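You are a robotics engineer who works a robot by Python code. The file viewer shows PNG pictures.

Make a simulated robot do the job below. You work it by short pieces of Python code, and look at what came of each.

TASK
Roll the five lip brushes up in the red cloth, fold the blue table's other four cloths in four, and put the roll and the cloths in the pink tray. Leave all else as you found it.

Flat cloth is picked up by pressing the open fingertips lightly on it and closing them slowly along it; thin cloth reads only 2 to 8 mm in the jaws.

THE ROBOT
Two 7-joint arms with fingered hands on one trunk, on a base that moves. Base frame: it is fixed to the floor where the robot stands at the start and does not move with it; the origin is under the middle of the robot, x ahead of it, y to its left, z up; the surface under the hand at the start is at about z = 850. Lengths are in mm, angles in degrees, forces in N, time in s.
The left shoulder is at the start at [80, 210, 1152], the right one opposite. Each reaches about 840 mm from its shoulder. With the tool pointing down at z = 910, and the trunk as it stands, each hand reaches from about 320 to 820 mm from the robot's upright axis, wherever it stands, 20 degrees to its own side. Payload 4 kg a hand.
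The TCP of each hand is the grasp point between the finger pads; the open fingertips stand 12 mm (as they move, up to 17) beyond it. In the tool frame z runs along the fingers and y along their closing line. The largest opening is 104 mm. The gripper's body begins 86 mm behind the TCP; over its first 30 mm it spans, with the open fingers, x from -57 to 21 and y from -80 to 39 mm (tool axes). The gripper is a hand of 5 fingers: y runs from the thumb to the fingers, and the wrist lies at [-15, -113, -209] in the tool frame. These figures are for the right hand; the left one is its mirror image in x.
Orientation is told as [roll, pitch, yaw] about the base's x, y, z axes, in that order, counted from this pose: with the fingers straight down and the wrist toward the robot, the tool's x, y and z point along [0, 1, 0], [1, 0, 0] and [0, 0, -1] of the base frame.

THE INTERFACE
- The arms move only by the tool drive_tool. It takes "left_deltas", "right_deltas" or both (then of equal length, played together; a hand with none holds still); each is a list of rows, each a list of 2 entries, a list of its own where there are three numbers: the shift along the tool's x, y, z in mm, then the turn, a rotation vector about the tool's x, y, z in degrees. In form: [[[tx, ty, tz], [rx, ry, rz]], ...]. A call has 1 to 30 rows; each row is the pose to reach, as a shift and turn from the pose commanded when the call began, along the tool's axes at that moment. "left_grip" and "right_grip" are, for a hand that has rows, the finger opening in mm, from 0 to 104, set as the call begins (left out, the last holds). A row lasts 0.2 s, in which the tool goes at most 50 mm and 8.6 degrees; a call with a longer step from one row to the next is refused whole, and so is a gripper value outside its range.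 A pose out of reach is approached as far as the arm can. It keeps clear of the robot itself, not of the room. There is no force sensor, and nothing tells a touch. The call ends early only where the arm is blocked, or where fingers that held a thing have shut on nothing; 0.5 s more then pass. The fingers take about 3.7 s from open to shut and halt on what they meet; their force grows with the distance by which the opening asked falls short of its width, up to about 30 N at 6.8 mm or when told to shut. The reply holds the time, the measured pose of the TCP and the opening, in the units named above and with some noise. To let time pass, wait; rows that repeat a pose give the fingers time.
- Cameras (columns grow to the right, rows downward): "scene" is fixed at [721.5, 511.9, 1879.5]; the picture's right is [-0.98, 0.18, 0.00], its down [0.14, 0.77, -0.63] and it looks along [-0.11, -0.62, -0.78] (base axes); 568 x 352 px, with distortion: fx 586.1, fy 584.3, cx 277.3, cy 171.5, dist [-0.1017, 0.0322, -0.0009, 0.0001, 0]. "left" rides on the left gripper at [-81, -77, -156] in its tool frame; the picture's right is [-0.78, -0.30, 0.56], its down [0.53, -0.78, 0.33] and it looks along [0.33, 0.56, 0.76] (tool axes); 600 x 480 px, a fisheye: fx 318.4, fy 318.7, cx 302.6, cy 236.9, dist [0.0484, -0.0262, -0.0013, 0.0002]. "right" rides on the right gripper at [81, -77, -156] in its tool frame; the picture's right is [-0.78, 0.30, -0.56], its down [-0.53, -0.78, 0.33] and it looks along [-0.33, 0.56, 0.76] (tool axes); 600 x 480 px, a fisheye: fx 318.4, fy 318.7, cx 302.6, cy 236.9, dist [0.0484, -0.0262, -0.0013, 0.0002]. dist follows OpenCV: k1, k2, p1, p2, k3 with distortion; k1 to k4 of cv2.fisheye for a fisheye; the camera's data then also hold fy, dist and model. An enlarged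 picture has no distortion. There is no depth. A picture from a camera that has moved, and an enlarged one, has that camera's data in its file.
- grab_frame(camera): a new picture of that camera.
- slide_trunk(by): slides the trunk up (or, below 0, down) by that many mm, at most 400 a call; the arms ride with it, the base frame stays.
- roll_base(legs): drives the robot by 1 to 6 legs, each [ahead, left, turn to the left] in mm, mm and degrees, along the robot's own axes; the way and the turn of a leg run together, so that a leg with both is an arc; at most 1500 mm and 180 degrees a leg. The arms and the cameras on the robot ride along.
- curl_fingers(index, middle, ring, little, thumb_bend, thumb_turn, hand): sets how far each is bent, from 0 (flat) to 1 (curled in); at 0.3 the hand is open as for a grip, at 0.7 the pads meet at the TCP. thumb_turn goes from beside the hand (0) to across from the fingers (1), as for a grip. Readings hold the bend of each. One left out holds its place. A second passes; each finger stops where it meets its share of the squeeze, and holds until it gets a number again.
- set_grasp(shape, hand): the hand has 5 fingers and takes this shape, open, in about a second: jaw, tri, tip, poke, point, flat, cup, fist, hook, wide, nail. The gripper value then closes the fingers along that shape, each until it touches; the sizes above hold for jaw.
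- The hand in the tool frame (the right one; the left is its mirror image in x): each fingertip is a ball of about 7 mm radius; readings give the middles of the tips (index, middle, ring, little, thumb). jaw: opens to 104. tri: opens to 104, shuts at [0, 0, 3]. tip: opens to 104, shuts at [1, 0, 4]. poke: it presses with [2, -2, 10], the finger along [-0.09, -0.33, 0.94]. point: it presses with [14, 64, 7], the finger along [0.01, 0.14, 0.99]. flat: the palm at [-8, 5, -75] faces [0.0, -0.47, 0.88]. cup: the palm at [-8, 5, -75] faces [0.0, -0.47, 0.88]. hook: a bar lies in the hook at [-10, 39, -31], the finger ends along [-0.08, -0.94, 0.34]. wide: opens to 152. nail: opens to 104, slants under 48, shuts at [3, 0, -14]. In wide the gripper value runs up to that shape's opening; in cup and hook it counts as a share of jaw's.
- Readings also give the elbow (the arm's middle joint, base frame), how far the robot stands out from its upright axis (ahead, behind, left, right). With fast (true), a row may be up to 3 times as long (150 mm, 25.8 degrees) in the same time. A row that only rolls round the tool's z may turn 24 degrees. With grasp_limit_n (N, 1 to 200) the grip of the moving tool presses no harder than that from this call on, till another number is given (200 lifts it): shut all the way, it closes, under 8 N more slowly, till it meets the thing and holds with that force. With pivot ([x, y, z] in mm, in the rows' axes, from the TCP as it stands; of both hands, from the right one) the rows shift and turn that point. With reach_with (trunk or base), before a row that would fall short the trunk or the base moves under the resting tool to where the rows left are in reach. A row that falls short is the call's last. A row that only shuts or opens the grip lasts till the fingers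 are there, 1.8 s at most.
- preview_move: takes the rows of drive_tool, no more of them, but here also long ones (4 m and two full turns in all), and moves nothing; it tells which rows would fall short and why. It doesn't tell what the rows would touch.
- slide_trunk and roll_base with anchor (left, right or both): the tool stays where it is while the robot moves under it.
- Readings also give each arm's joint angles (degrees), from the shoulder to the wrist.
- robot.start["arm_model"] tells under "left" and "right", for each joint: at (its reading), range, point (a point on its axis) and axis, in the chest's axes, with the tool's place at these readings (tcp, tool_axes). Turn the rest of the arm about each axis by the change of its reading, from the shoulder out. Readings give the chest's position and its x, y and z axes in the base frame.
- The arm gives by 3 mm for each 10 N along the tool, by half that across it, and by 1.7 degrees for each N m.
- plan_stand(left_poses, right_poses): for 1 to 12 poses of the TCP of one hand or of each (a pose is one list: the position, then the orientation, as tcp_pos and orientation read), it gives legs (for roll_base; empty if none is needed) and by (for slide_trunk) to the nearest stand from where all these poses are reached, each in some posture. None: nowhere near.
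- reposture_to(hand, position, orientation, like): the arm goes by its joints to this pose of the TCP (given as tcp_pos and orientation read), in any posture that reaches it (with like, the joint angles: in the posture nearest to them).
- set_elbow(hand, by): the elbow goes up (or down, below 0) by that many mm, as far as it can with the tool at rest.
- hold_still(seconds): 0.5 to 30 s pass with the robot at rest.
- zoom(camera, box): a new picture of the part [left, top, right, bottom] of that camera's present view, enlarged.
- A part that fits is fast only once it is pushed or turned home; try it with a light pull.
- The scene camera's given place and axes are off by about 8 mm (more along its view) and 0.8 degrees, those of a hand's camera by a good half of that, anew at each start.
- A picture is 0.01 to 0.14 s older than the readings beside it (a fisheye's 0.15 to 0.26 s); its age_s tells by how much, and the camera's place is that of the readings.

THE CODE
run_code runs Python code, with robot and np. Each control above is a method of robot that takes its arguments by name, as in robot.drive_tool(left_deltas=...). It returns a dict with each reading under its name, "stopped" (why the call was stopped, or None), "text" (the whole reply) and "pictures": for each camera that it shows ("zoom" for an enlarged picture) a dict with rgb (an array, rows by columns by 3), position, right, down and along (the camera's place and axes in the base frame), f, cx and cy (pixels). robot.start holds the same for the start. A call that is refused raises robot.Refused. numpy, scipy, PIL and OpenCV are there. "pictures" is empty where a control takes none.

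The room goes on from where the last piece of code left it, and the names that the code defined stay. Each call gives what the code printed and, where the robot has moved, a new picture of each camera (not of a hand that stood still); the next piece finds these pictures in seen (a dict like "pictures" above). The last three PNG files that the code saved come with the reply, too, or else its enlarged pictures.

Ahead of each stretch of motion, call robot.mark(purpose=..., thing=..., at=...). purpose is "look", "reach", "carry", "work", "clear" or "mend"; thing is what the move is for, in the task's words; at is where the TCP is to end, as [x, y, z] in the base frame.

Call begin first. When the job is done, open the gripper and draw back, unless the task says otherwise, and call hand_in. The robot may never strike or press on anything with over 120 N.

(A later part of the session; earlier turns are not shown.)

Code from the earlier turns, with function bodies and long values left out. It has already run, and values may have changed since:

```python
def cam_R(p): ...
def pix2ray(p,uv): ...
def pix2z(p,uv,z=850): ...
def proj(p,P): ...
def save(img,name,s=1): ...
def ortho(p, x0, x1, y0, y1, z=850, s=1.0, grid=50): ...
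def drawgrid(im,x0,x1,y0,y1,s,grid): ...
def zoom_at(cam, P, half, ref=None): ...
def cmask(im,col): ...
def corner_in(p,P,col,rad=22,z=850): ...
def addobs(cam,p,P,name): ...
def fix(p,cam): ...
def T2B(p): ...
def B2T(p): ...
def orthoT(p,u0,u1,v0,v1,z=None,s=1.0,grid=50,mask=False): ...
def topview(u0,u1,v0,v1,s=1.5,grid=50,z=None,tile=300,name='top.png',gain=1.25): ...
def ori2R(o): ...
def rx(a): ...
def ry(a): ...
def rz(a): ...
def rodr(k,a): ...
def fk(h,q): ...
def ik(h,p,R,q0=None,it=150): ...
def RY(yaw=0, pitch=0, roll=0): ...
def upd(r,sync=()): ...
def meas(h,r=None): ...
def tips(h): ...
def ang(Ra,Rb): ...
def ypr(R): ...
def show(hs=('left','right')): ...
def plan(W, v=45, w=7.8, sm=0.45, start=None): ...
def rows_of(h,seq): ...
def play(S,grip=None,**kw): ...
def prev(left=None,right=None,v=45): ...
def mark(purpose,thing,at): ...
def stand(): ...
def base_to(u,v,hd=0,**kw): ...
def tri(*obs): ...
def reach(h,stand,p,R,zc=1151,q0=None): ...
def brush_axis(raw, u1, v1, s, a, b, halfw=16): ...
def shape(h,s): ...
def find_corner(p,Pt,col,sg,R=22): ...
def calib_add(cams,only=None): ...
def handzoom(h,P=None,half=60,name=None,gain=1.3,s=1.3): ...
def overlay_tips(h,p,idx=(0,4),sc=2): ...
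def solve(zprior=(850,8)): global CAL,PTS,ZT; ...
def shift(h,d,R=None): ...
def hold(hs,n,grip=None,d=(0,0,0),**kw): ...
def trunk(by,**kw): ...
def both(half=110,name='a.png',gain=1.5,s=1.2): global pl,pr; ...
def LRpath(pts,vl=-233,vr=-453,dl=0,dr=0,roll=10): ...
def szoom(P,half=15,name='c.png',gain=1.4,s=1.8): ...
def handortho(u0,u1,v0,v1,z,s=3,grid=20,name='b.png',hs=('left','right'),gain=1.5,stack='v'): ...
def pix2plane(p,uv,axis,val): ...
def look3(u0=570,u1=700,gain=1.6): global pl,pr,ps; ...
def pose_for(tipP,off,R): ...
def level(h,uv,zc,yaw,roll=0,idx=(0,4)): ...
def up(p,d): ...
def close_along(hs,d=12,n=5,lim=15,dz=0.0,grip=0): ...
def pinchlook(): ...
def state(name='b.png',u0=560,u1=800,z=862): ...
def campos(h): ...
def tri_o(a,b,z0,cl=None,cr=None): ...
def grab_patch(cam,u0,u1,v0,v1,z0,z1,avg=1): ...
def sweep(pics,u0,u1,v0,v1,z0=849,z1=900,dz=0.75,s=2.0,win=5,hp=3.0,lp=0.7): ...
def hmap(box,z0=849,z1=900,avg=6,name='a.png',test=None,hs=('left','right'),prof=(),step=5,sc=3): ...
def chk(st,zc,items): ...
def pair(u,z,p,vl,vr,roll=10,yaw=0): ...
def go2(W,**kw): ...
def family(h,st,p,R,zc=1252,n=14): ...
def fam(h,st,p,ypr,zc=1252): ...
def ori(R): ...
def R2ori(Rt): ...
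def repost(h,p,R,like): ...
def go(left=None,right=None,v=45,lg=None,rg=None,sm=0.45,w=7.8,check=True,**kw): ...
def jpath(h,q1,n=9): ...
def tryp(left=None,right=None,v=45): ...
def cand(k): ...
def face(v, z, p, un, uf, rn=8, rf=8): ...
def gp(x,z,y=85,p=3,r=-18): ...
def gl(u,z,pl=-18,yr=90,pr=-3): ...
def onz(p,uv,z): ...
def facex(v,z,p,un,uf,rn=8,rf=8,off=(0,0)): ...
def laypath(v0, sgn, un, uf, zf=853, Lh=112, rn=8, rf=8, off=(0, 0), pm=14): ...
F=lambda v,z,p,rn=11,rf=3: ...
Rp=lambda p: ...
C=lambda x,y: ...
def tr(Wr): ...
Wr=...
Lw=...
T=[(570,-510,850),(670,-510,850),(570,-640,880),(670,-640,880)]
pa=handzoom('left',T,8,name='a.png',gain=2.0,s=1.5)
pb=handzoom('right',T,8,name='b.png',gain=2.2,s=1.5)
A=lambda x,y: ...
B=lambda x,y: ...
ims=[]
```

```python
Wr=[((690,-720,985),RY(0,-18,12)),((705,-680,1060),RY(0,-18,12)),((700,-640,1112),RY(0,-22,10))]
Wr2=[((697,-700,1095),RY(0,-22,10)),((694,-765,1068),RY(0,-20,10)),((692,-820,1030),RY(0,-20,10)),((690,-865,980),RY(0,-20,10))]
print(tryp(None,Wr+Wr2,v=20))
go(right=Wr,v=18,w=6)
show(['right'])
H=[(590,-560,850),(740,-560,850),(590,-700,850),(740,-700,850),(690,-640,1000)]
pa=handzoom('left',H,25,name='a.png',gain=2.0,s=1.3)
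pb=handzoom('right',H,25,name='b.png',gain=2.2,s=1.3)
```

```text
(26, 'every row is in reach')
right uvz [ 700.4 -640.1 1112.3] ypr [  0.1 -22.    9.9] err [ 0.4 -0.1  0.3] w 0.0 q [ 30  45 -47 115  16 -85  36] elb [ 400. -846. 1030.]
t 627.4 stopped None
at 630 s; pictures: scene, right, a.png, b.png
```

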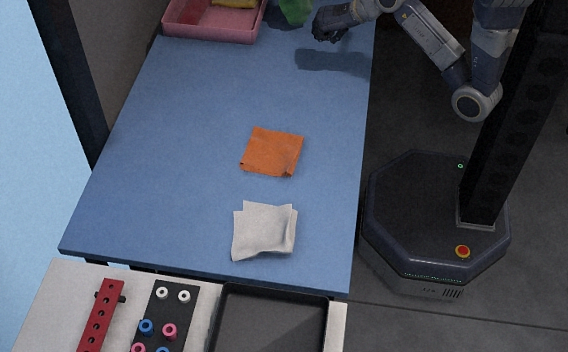

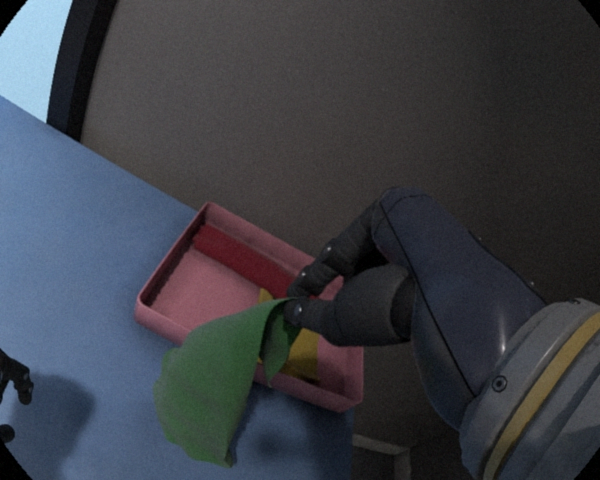

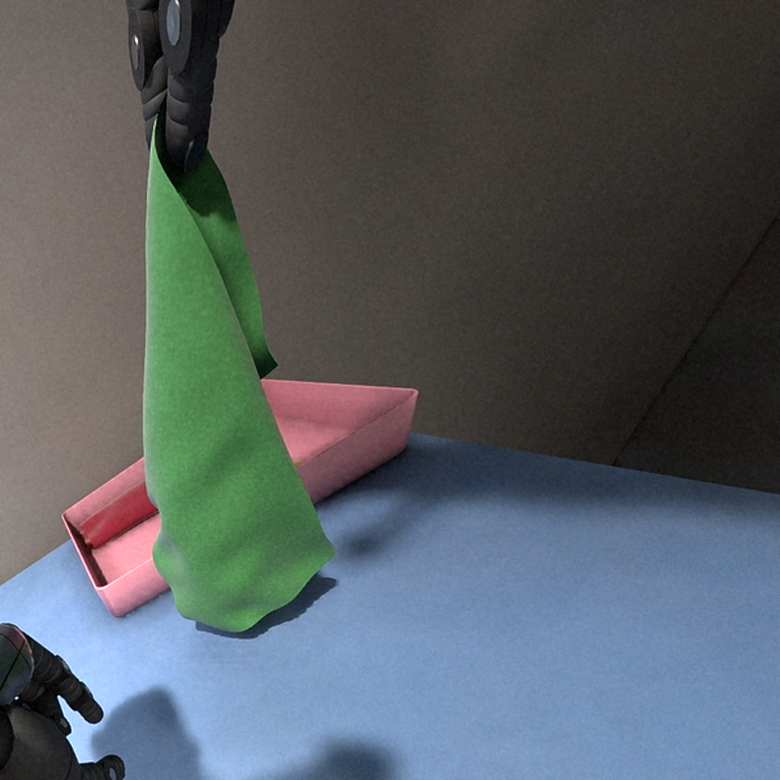

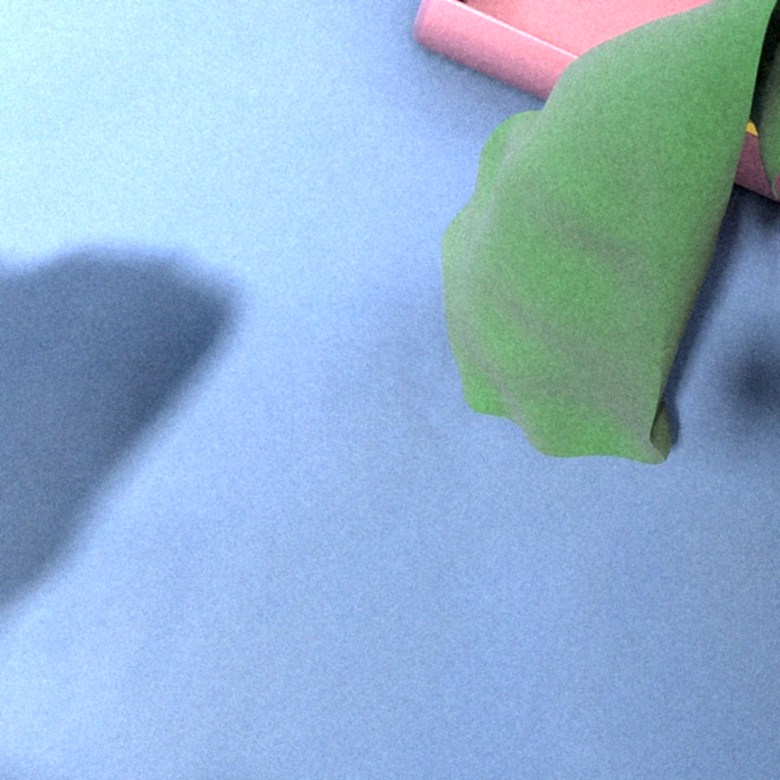

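```python
st=stand()
for p,yp in [((690,-700,1160),(-35,-12,-30)),((690,-720,1160),(-50,-15,-20)),((700,-700,1160),(-60,-20,-10)),((700,-740,1160),(-45,-10,-40))]:
    fam('right',st,p,yp)
    print(tryp(None,[(p,RY(*yp))],v=15))
for p,yp in [((630,-640,945),(30,0,-62)),((630,-640,945),(55,0,-62)),((630,-670,945),(70,0,-60))]:
    fam('left',st,p,yp)
    print(tryp([((600,-520,950),RY(yp[0]*0.6,-5,-45)),(p,RY(*yp))],None,v=15))
```

```text
right (690, -700, 1160) (-35, -12, -30) 14
     (3, [-29, 60, 5, 79, -70, -112, 10], [448, -608, 1084])
     (4, [-30, 60, 6, 79, -71, -111, 9], [445, -603, 1084])
     (2, [12, 113, -105, 79, 69, -113, 83], [494, -806, 1378])
(9, 'every row is in reach')
right (690, -720, 1160) (-50, -15, -20) 14
     (2, [-28, 61, 8, 78, -73, -113, 22], [452, -609, 1088])
     (5, [-32, 61, 13, 78, -77, -110, 21], [445, -593, 1091])
     (2, [15, 115, -107, 78, 73, -113, 97], [487, -816, 1385])
(10, 'every row is in reach')
right (700, -700, 1160) (-60, -20, -10) 11
     (2, [-30, 61, 7, 76, -75, -113, 38], [447, -601, 1088])
     (5, [-33, 61, 12, 76, -79, -110, 37], [440, -588, 1090])
     (2, [6, 122, -121, 76, -97, 107, -67], [477, -772, 1421])
(10, 'every row is in reach')
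right (700, -740, 1160) (-45, -10, -40) 14
     (2, [-26, 65, 9, 63, -79, -113, 12], [468, -613, 1110])
     (2, [-26, 65, 9, 63, -79, -113, 12], [468, -613, 1110])
     (2, [-2, 122, -141, 63, -85, 104, -104], [477, -734, 1425])
(11, 'every row is in reach')
left (630, -640, 945) (30, 0, -62) 14
     (52, [-40, 6, -8, 95, -39, -43, 115], [241, -316, 951])
     (52, [-40, 6, -8, 95, -39, -43, 115], [241, -316, 951])
     (12, [-88, 83, 135, 95, 38, -36, -62], [228, -610, 1232])
(14, 'every row is in reach')
left (630, -640, 945) (55, 0, -62) 14
     (28, [-54, 17, -8, 83, -61, -74, 144], [273, -364, 959])
     (29, [-62, 17, 1, 83, -63, -72, 143], [262, -370, 959])
     (2, [-87, 91, 145, 83, 105, -34, -125], [234, -610, 1275])
(15, 'every row is in reach')
left (630, -670, 945) (70, 0, -60) 14
     (13, [-50, 35, -28, 63, -51, -97, 159], [339, -424, 996])
     (20, [-81, 35, 28, 63, -81, -80, 152], [245, -467, 996])
     (2, [-85, 89, 145, 63, -39, 51, 23], [244, -610, 1263])
(18, 'every row is in reach')
at 631 s; pictures: scene
```

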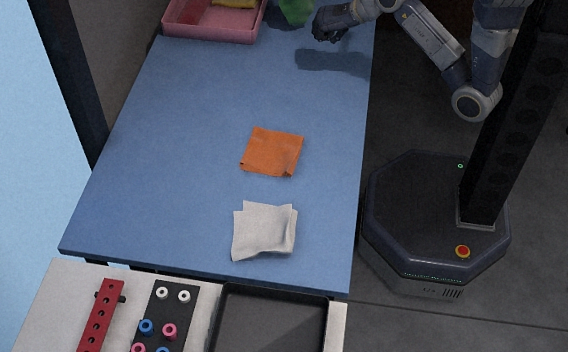

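```python
Wr=[((705,-680,1150),RY(-20,-22,-8)),((705,-700,1160),RY(-50,-24,-22))]
Lw=[((600,-490,942),RY(8,-6,-30)),((615,-505,952),RY(20,0,-55))]
print(tryp(Lw,Wr,v=15))
go(Lw,Wr,v=15,w=5.5,lg=24)
show()
H=[(620,-620,880),(760,-620,880),(620,-760,880),(760,-760,880),(700,-700,1100)]
pa=handzoom('left',H,25,name='a.png',gain=2.2,s=1.5)
pb=handzoom('right',H,25,name='b.png',gain=2.2,s=1.5)
pc=szoom([(600,-600,880),(760,-600,880),(680,-680,900)],25,name='c.png',gain=2.0)
```

```text
(10, 'every row is in reach')
left uvz [ 615.5 -504.7  951.6] ypr [ 20.    0.  -55.2] err [ 0.5  0.3 -0.4] w 26.6 q [-70 -12  47 114  10 -42  66] elb [ 192. -245.  961.]
right uvz [ 705.3 -699.6 1159.5] ypr [-49.8 -24.  -22.3] err [ 0.3  0.4 -0.5] w 0.0 q [ -25   59   -6   73  -70 -115   31] elb [ 458. -632. 1081.]
t 634.3 stopped None
at 636 s; pictures: scene, right, left, a.png, b.png, c.png
```

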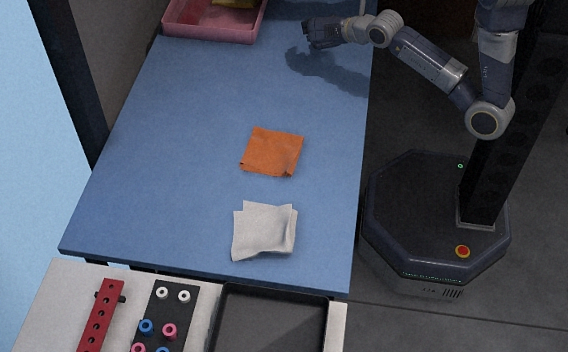

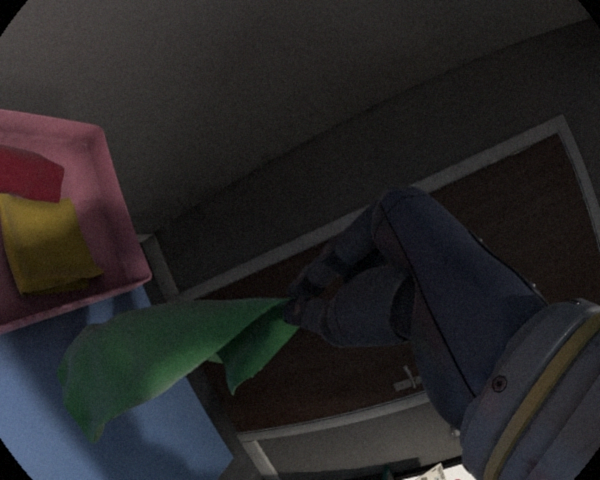

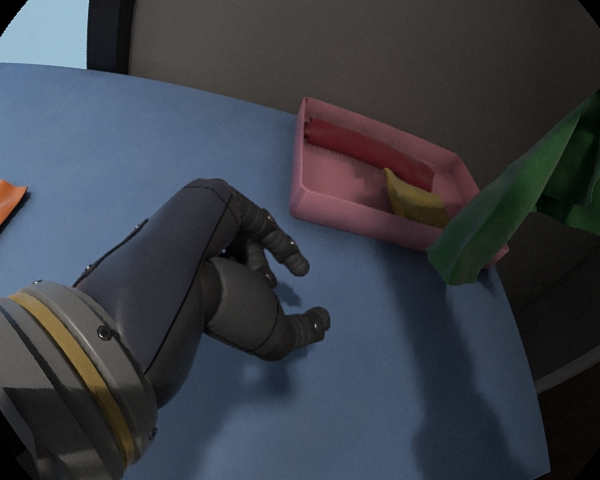

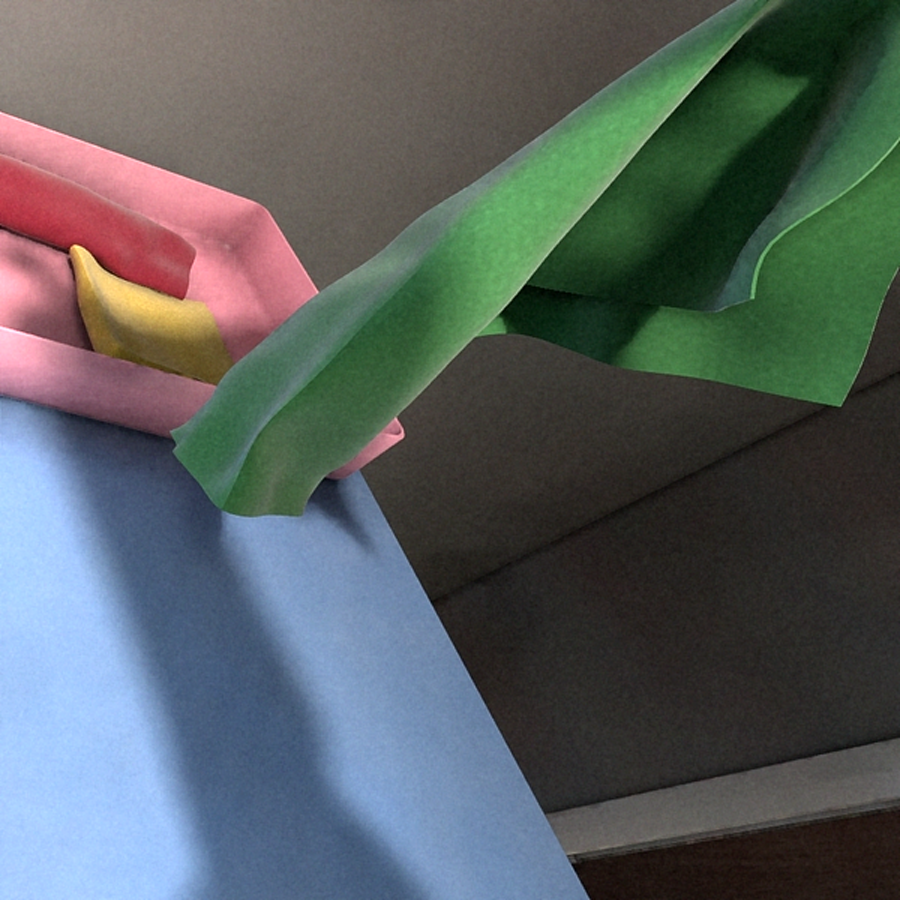

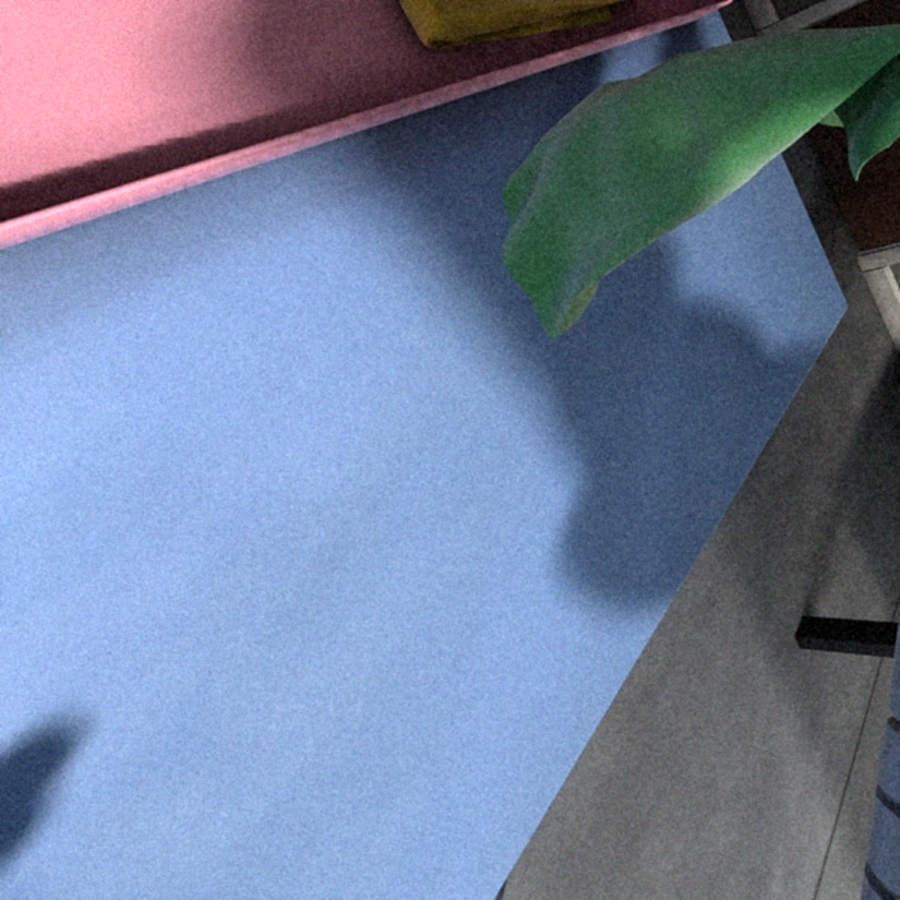

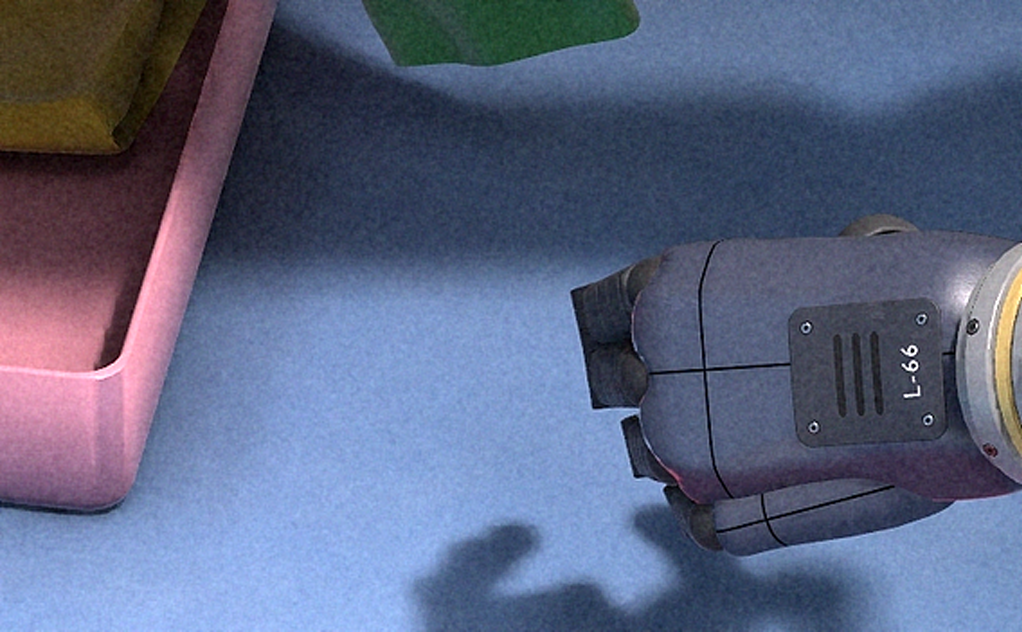

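```python
A=lambda x,y:(pa,(x/1.5,y/1.5)); B=lambda x,y:(pb,(x/1.5,y/1.5)); C=lambda x,y:(pc,(x/1.8,y/1.8))
print(tri(A(303,515),B(556,336),C(637,28)))
print(tri(A(325,478),B(600,285)), tri(A(222,510),B(505,262),C(490,65)), tri(A(173,432),B(503,195),C(398,66)))
print(tri(A(480,335),B(730,195)),tri(A(400,405),B(660,238)))
T=[(620,-640,900),(740,-640,900),(620,-720,900),(740,-720,900),(640,-680,1010)]
qa=handzoom('left',T,10,name='a.png',gain=2.8,s=1.5)
qb=handzoom('right',T,10,name='b.png',gain=2.8,s=1.5)
```

```text
(array([ 650.4, -643.8,  950.8]), [15.7, 8.7, 7.7])
(array([ 660.3, -655. ,  967.1]), [7.7, 7.7]) (array([ 687.4, -656.6,  914. ]), [14.5, 11.3, 8.3]) (array([ 720. , -653.8,  914.8]), [2.1, 1.7, 2.3])
(array([ 675.4, -673.5, 1029.5]), [1.3, 1.3]) (array([ 669.4, -663.2,  999.1]), [5.7, 5.7])
at 636 s; pictures: a.png, b.png
```

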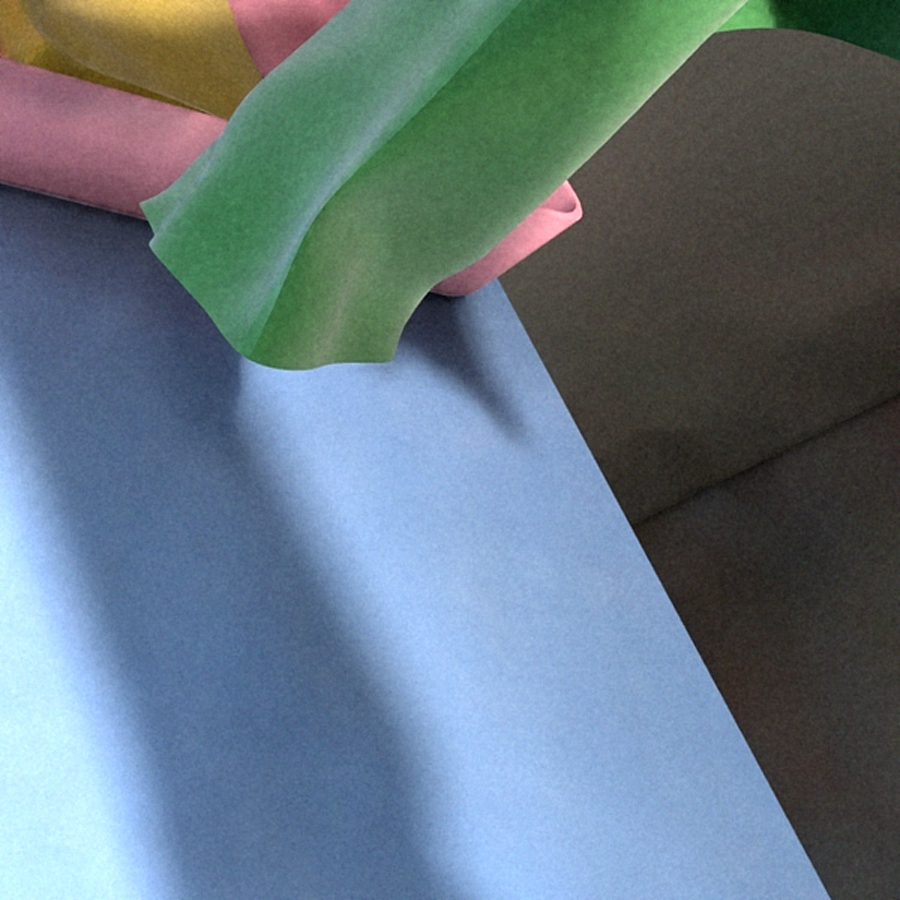

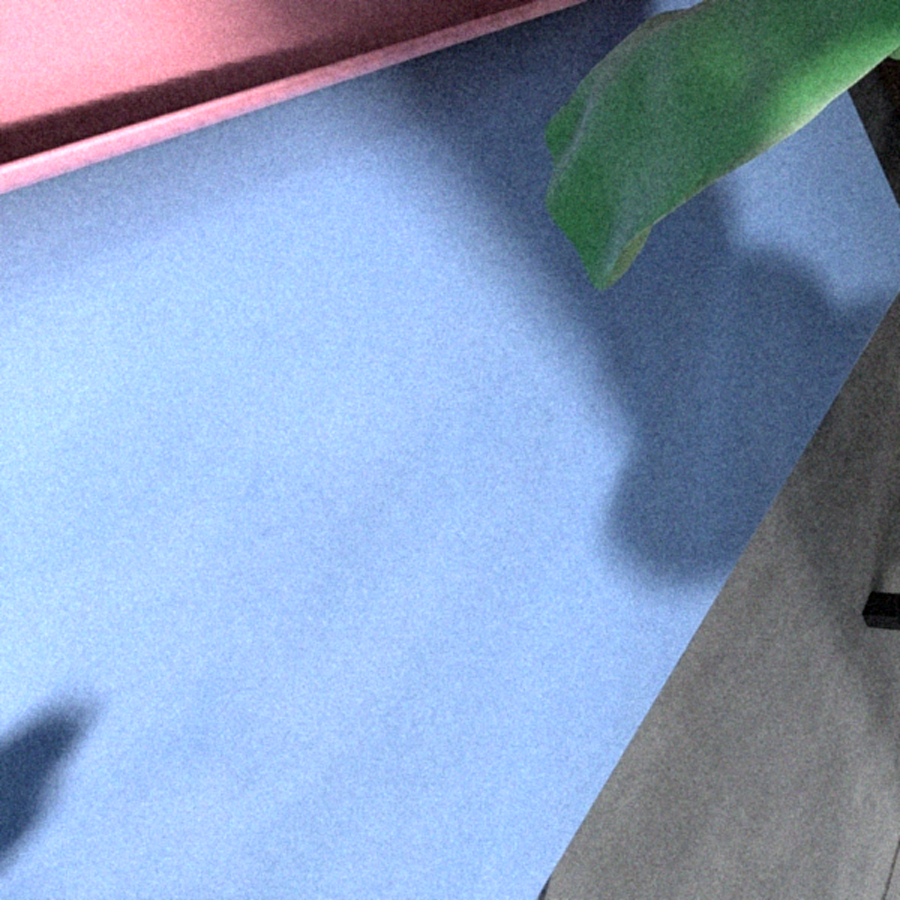

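```python
pc=szoom([(620,-630,900),(740,-630,900),(680,-680,900)],12,name='c.png',gain=2.4)
A=lambda x,y:(qa,(x/1.5,y/1.5)); B=lambda x,y:(qb,(x/1.5,y/1.5))
for a in [(141,204),(150,244),(200,300),(245,355),(290,370),(340,363),(392,360),(430,288)]:
    best=sorted([(tri(A(*a),B(*b))[1][0],b,tri(A(*a),B(*b))[0]) for b in [(548,135),(555,168),(547,200),(575,245),(600,288),(620,277),(640,250),(650,228),(690,197)]],key=lambda t:t[0])[:3]
    print(a,best)
print(qa['position'].round(0),B2T(qa['position']).round(0),B2T(qb['position']).round(0))
```

```text
(141, 204) [(0.0, (548, 135), array([ 718.5, -652.4,  916.6])), (2.0, (547, 200), array([ 696.7, -634.3,  936.8])), (2.3, (555, 168), array([ 705.9, -643.3,  928.3]))]
(150, 244) [(0.1, (555, 168), array([ 703.9, -649.6,  918.2])), (0.1, (547, 200), array([ 694.6, -640. ,  927.5])), (2.4, (548, 135), array([ 716.8, -659.4,  905.7]))]
(200, 300) [(0.5, (575, 245), array([ 673.2, -639.5,  936. ])), (4.7, (600, 288), array([ 659. , -630.1,  951.1])), (6.9, (547, 200), array([ 689.8, -649.7,  919.3]))]
(245, 355) [(0.4, (600, 288), array([ 654.2, -638. ,  943.8])), (2.6, (620, 277), array([ 654.1, -641.9,  943.7])), (5.3, (640, 250), array([ 658. , -650.3,  939.3]))]
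(290, 370) [(1.0, (640, 250), array([ 655.9, -654.1,  940.3])), (1.6, (620, 277), array([ 652. , -645.3,  945. ])), (2.1, (650, 228), array([ 660.4, -661.6,  935.1]))]
(340, 363) [(2.1, (650, 228), array([ 659.6, -662.4,  942. ])), (3.1, (640, 250), array([ 655.2, -654.9,  947. ])), (4.7, (690, 197), array([ 662.5, -675.9,  938.6]))]
(392, 360) [(0.1, (690, 197), array([ 661.4, -677.3,  944.4])), (6.4, (650, 228), array([ 658.4, -663.3,  948.3])), (7.2, (640, 250), array([ 654.1, -655.9,  953.1]))]
(430, 288) [(1.6, (690, 197), array([ 665.1, -668.5,  963.5])), (7.7, (650, 228), array([ 662.1, -655.5,  966.6])), (8.4, (640, 250), array([ 657.9, -648.7,  970.6]))]
[ 322. -598. 1114.] [ 507. -452. 1114.] [ 734. -518. 1233.]
at 636 s; pictures: c.png
```

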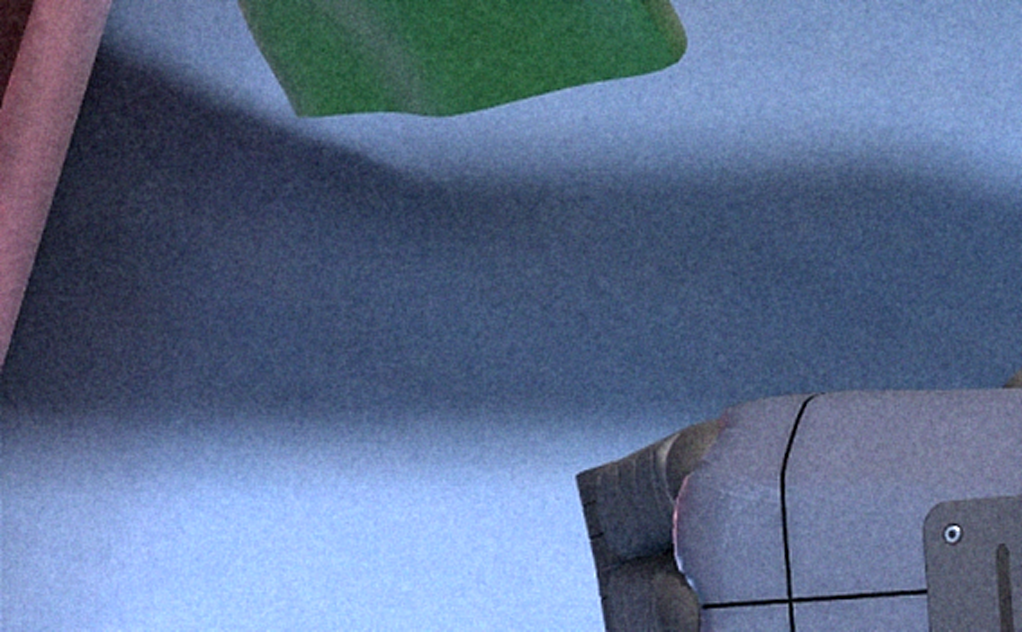

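```python
Wr=[((720,-670,1162),RY(-10,-22,-5)),((705,-630,1162),RY(40,-22,5)),((665,-600,1162),RY(92,-22,6))]
Lw=[((640,-480,955),RY(5,0,-55)),((670,-460,958),RY(-12,0,-56)),((700,-470,960),RY(-25,0,-58))]
print(tryp(Lw,Wr,v=20))
go(Lw,Wr,v=20,w=6)
show()
H=[(600,-540,880),(740,-540,880),(600,-700,880),(740,-700,880),(665,-600,1080)]
pa=handzoom('left',H,25,name='a.png',gain=2.2,s=1.5)
pb=handzoom('right',H,25,name='b.png',gain=2.2,s=1.5)
pc=szoom([(580,-560,880),(760,-560,880),(680,-680,900)],25,name='c.png',gain=2.0)
```

```text
(21, 'every row is in reach')
left uvz [ 700.3 -470.6  959.8] ypr [-25.1   0.  -58.1] err [ 0.3 -0.6 -0.2] w 26.6 q [ -20   43   53   65   32 -100  -21] elb [ 410. -396. 1023.]
right uvz [ 665.6 -600.4 1161.6] ypr [ 92.2 -22.3   6. ] err [ 0.6 -0.4 -0.4] w 0.0 q [  10   64   -8   66   79 -115  -50] elb [ 489. -781. 1103.]
t 641.4 stopped None
at 643 s; pictures: scene, right, left, a.png, b.png, c.png
```

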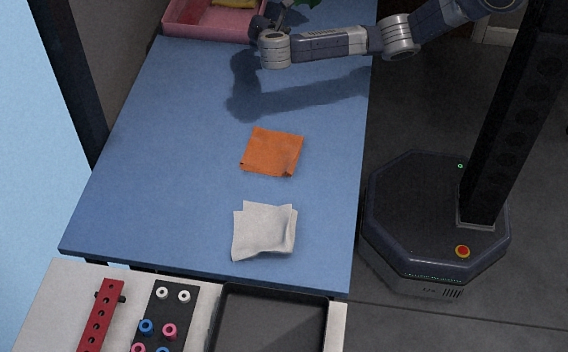

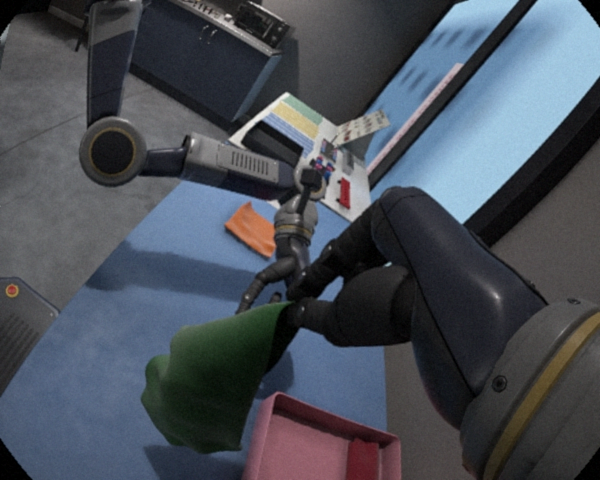

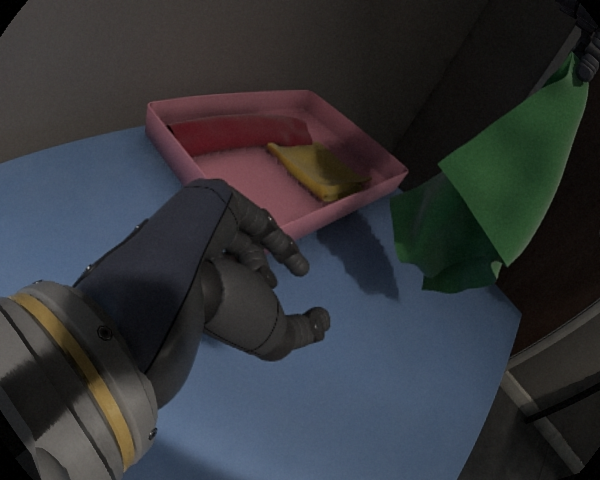

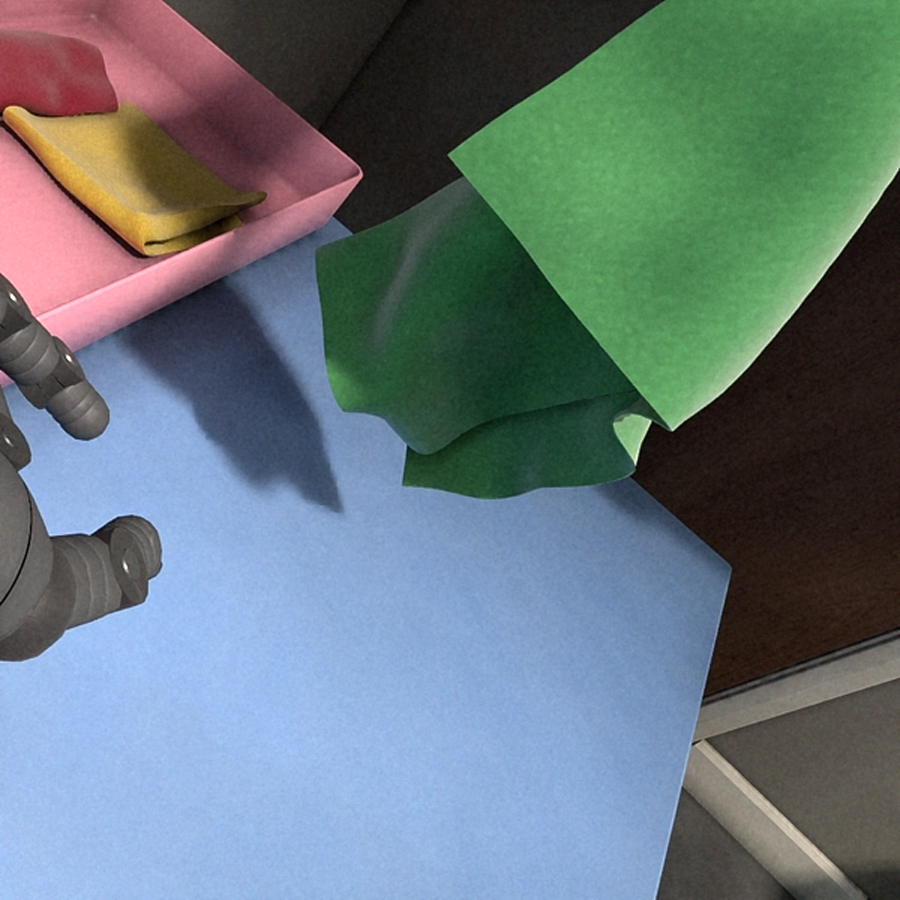

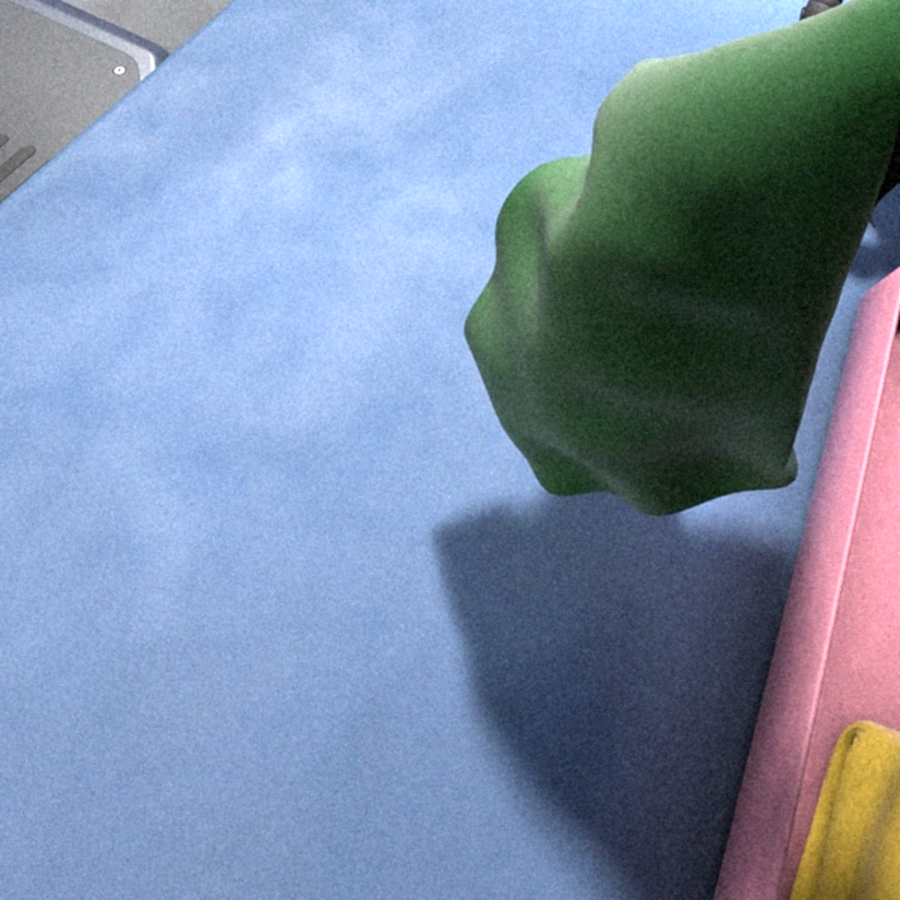

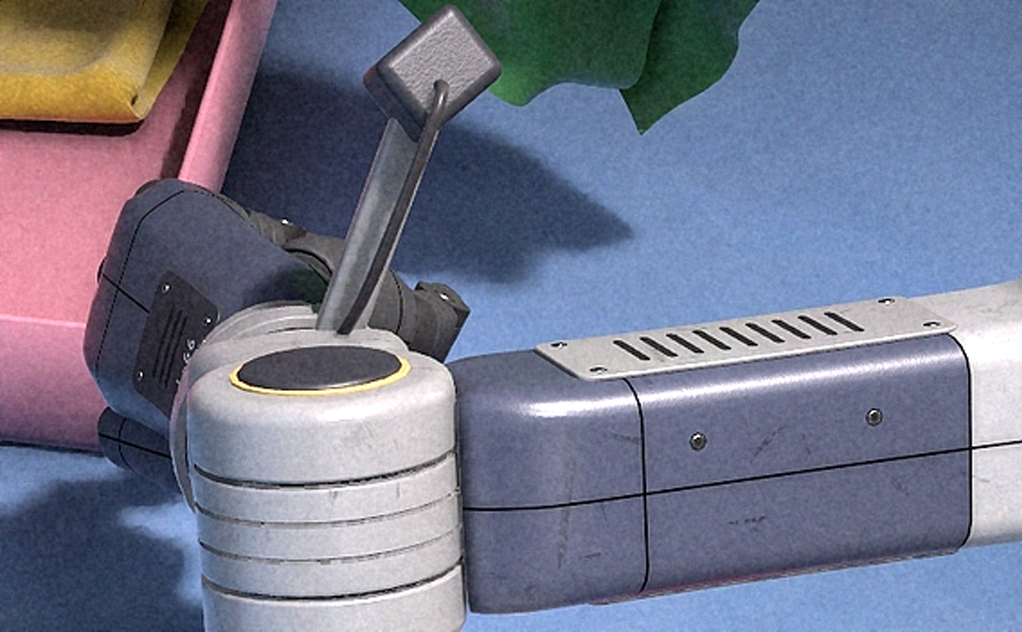

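```python
A=lambda x,y:(pa,(x/1.5,y/1.5)); B=lambda x,y:(pb,(x/1.5,y/1.5)); C=lambda x,y:(pc,(x/1.8,y/1.8))
bs=[(797,465),(793,483),(792,452),(750,490),(700,502),(657,514),(610,492),(556,495),(466,328),(803,400),(830,310)]
for a in [(317,252),(322,310),(328,375),(343,410),(390,422),(428,452),(404,485),(350,236),(400,214),(462,180)]:
    best=sorted([(tri(A(*a),B(*b))[1][0],b,tri(A(*a),B(*b))[0]) for b in bs],key=lambda t:t[0])[:2]
    print(a,best)
print(tri(A(404,485),C(640,133)),tri(A(428,452),C(632,85)),tri(A(343,410),C(520,105)),tri(A(450,155),B(880,200)))
T=[(690,-600,920),(770,-600,920),(690,-680,920),(770,-680,920),(720,-640,1000)]
qa=handzoom('left',T,10,name='a.png',gain=3.0,s=1.5)
qb=handzoom('right',T,10,name='b.png',gain=3.0,s=1.5)
```

```text
(317, 252) [(0.2, (792, 452), array([ 725.7, -629.6,  957.9])), (0.2, (830, 310), array([ 717.8, -593.5,  978.4]))]
(322, 310) [(1.0, (700, 502), array([ 710.1, -643. ,  931. ])), (6.2, (750, 490), array([ 716. , -637.3,  937. ]))]
(328, 375) [(3.1, (610, 492), array([ 687.4, -643.1,  908.2])), (5.8, (657, 514), array([ 696.1, -644.3,  909.7]))]
(343, 410) [(2.9, (556, 495), array([ 672.5, -646.3,  898. ])), (5.1, (610, 492), array([ 680.1, -641.6,  903.4]))]
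(390, 422) [(4.7, (556, 495), array([ 662.6, -648.9,  910.7])), (12.3, (610, 492), array([ 670.1, -644. ,  916.3]))]
(428, 452) [(13.4, (466, 328), array([ 627.5, -623.5,  928.5])), (14.0, (556, 495), array([ 652.6, -648.5,  915.6]))]
(404, 485) [(11.4, (466, 328), array([ 626. , -618.3,  912.8])), (17.3, (556, 495), array([ 652.1, -643.7,  899. ]))]
(350, 236) [(0.1, (803, 400), array([ 717.7, -621.6,  976.6])), (0.5, (792, 452), array([ 720.6, -633.9,  970.5]))]
(400, 214) [(1.0, (803, 400), array([ 710.7, -628. ,  993. ])), (1.3, (830, 310), array([ 707.4, -605.5, 1003.2]))]
(462, 180) [(1.0, (803, 400), array([ 703.2, -635.7, 1013.3])), (1.3, (830, 310), array([ 700.6, -614.1, 1021.3]))]
(array([ 638.2, -609.6,  920.5]), [0.2, 0.2]) (array([ 641.7, -612.5,  936.3]), [0.4, 0.4]) (array([ 673.1, -588.1,  941.6]), [0.2, 0.2]) (array([ 703. , -583.5, 1035.4]), [0.5, 0.5])
at 643 s; pictures: a.png, b.png
```

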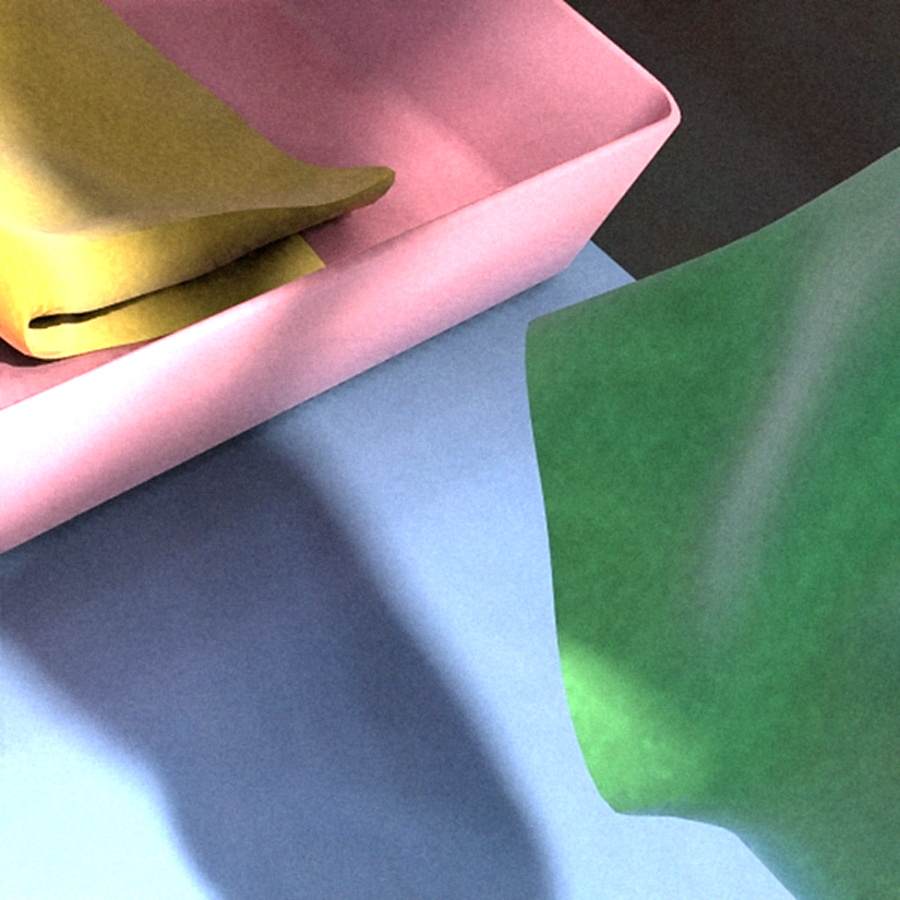

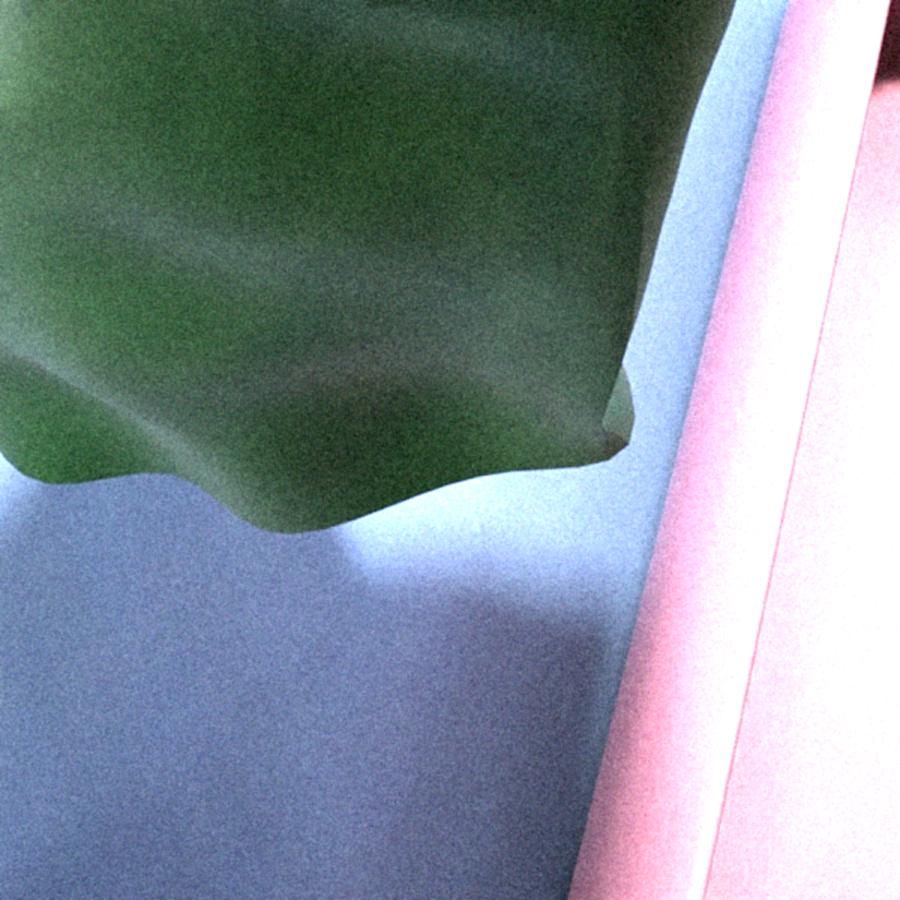

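```python
Wr=[((665,-575,1125),RY(92,-22,6)),((662,-585,1094),RY(92,-22,6)),((655,-645,1080),RY(92,-22,6)),((645,-705,1056),RY(92,-22,6)),((632,-765,1020),RY(90,-22,6)),((618,-820,968),RY(85,-22,6))]
Lw=[((700,-468,960),RY(-25,0,-56)),((700,-470,958),RY(-25,0,-50)),((700,-490,955),RY(-25,2,-40)),((700,-520,950),RY(-25,4,-30)),((698,-560,942),RY(-25,6,-20)),((695,-600,935),RY(-25,8,-10))]
print(tryp(Lw,Wr,v=16))
go(Lw,Wr,v=16,w=6)
show()
handortho(560,780,-860,-560,855,s=2.4,grid=20,stack='h',gain=1.8)
T=[(620,-600,850),(740,-600,850),(620,-760,880),(740,-760,880)]
pa=handzoom('left',T,8,name='a.png',gain=2.0,s=1.5)
pc=szoom(T,10,name='c.png',gain=1.8)
```

```text
(23, 'every row is in reach')
left uvz [ 695.2 -601.   935. ] ypr [-25.    7.8 -10.1] err [ 0.2 -1.  -0. ] w 26.6 q [-42  44  26  72  -6 -84  -4] elb [ 373. -452. 1024.]
right uvz [ 617.7 -819.9  968.1] ypr [ 85.2 -21.9   6. ] err [-0.3  0.1  0.1] w 0.0 q [  56   54  -49   58   98 -108  -85] elb [ 349. -936. 1062.]
t 648.3 stopped None
at 648 s; pictures: scene, right, left, b.png, a.png, c.png
```

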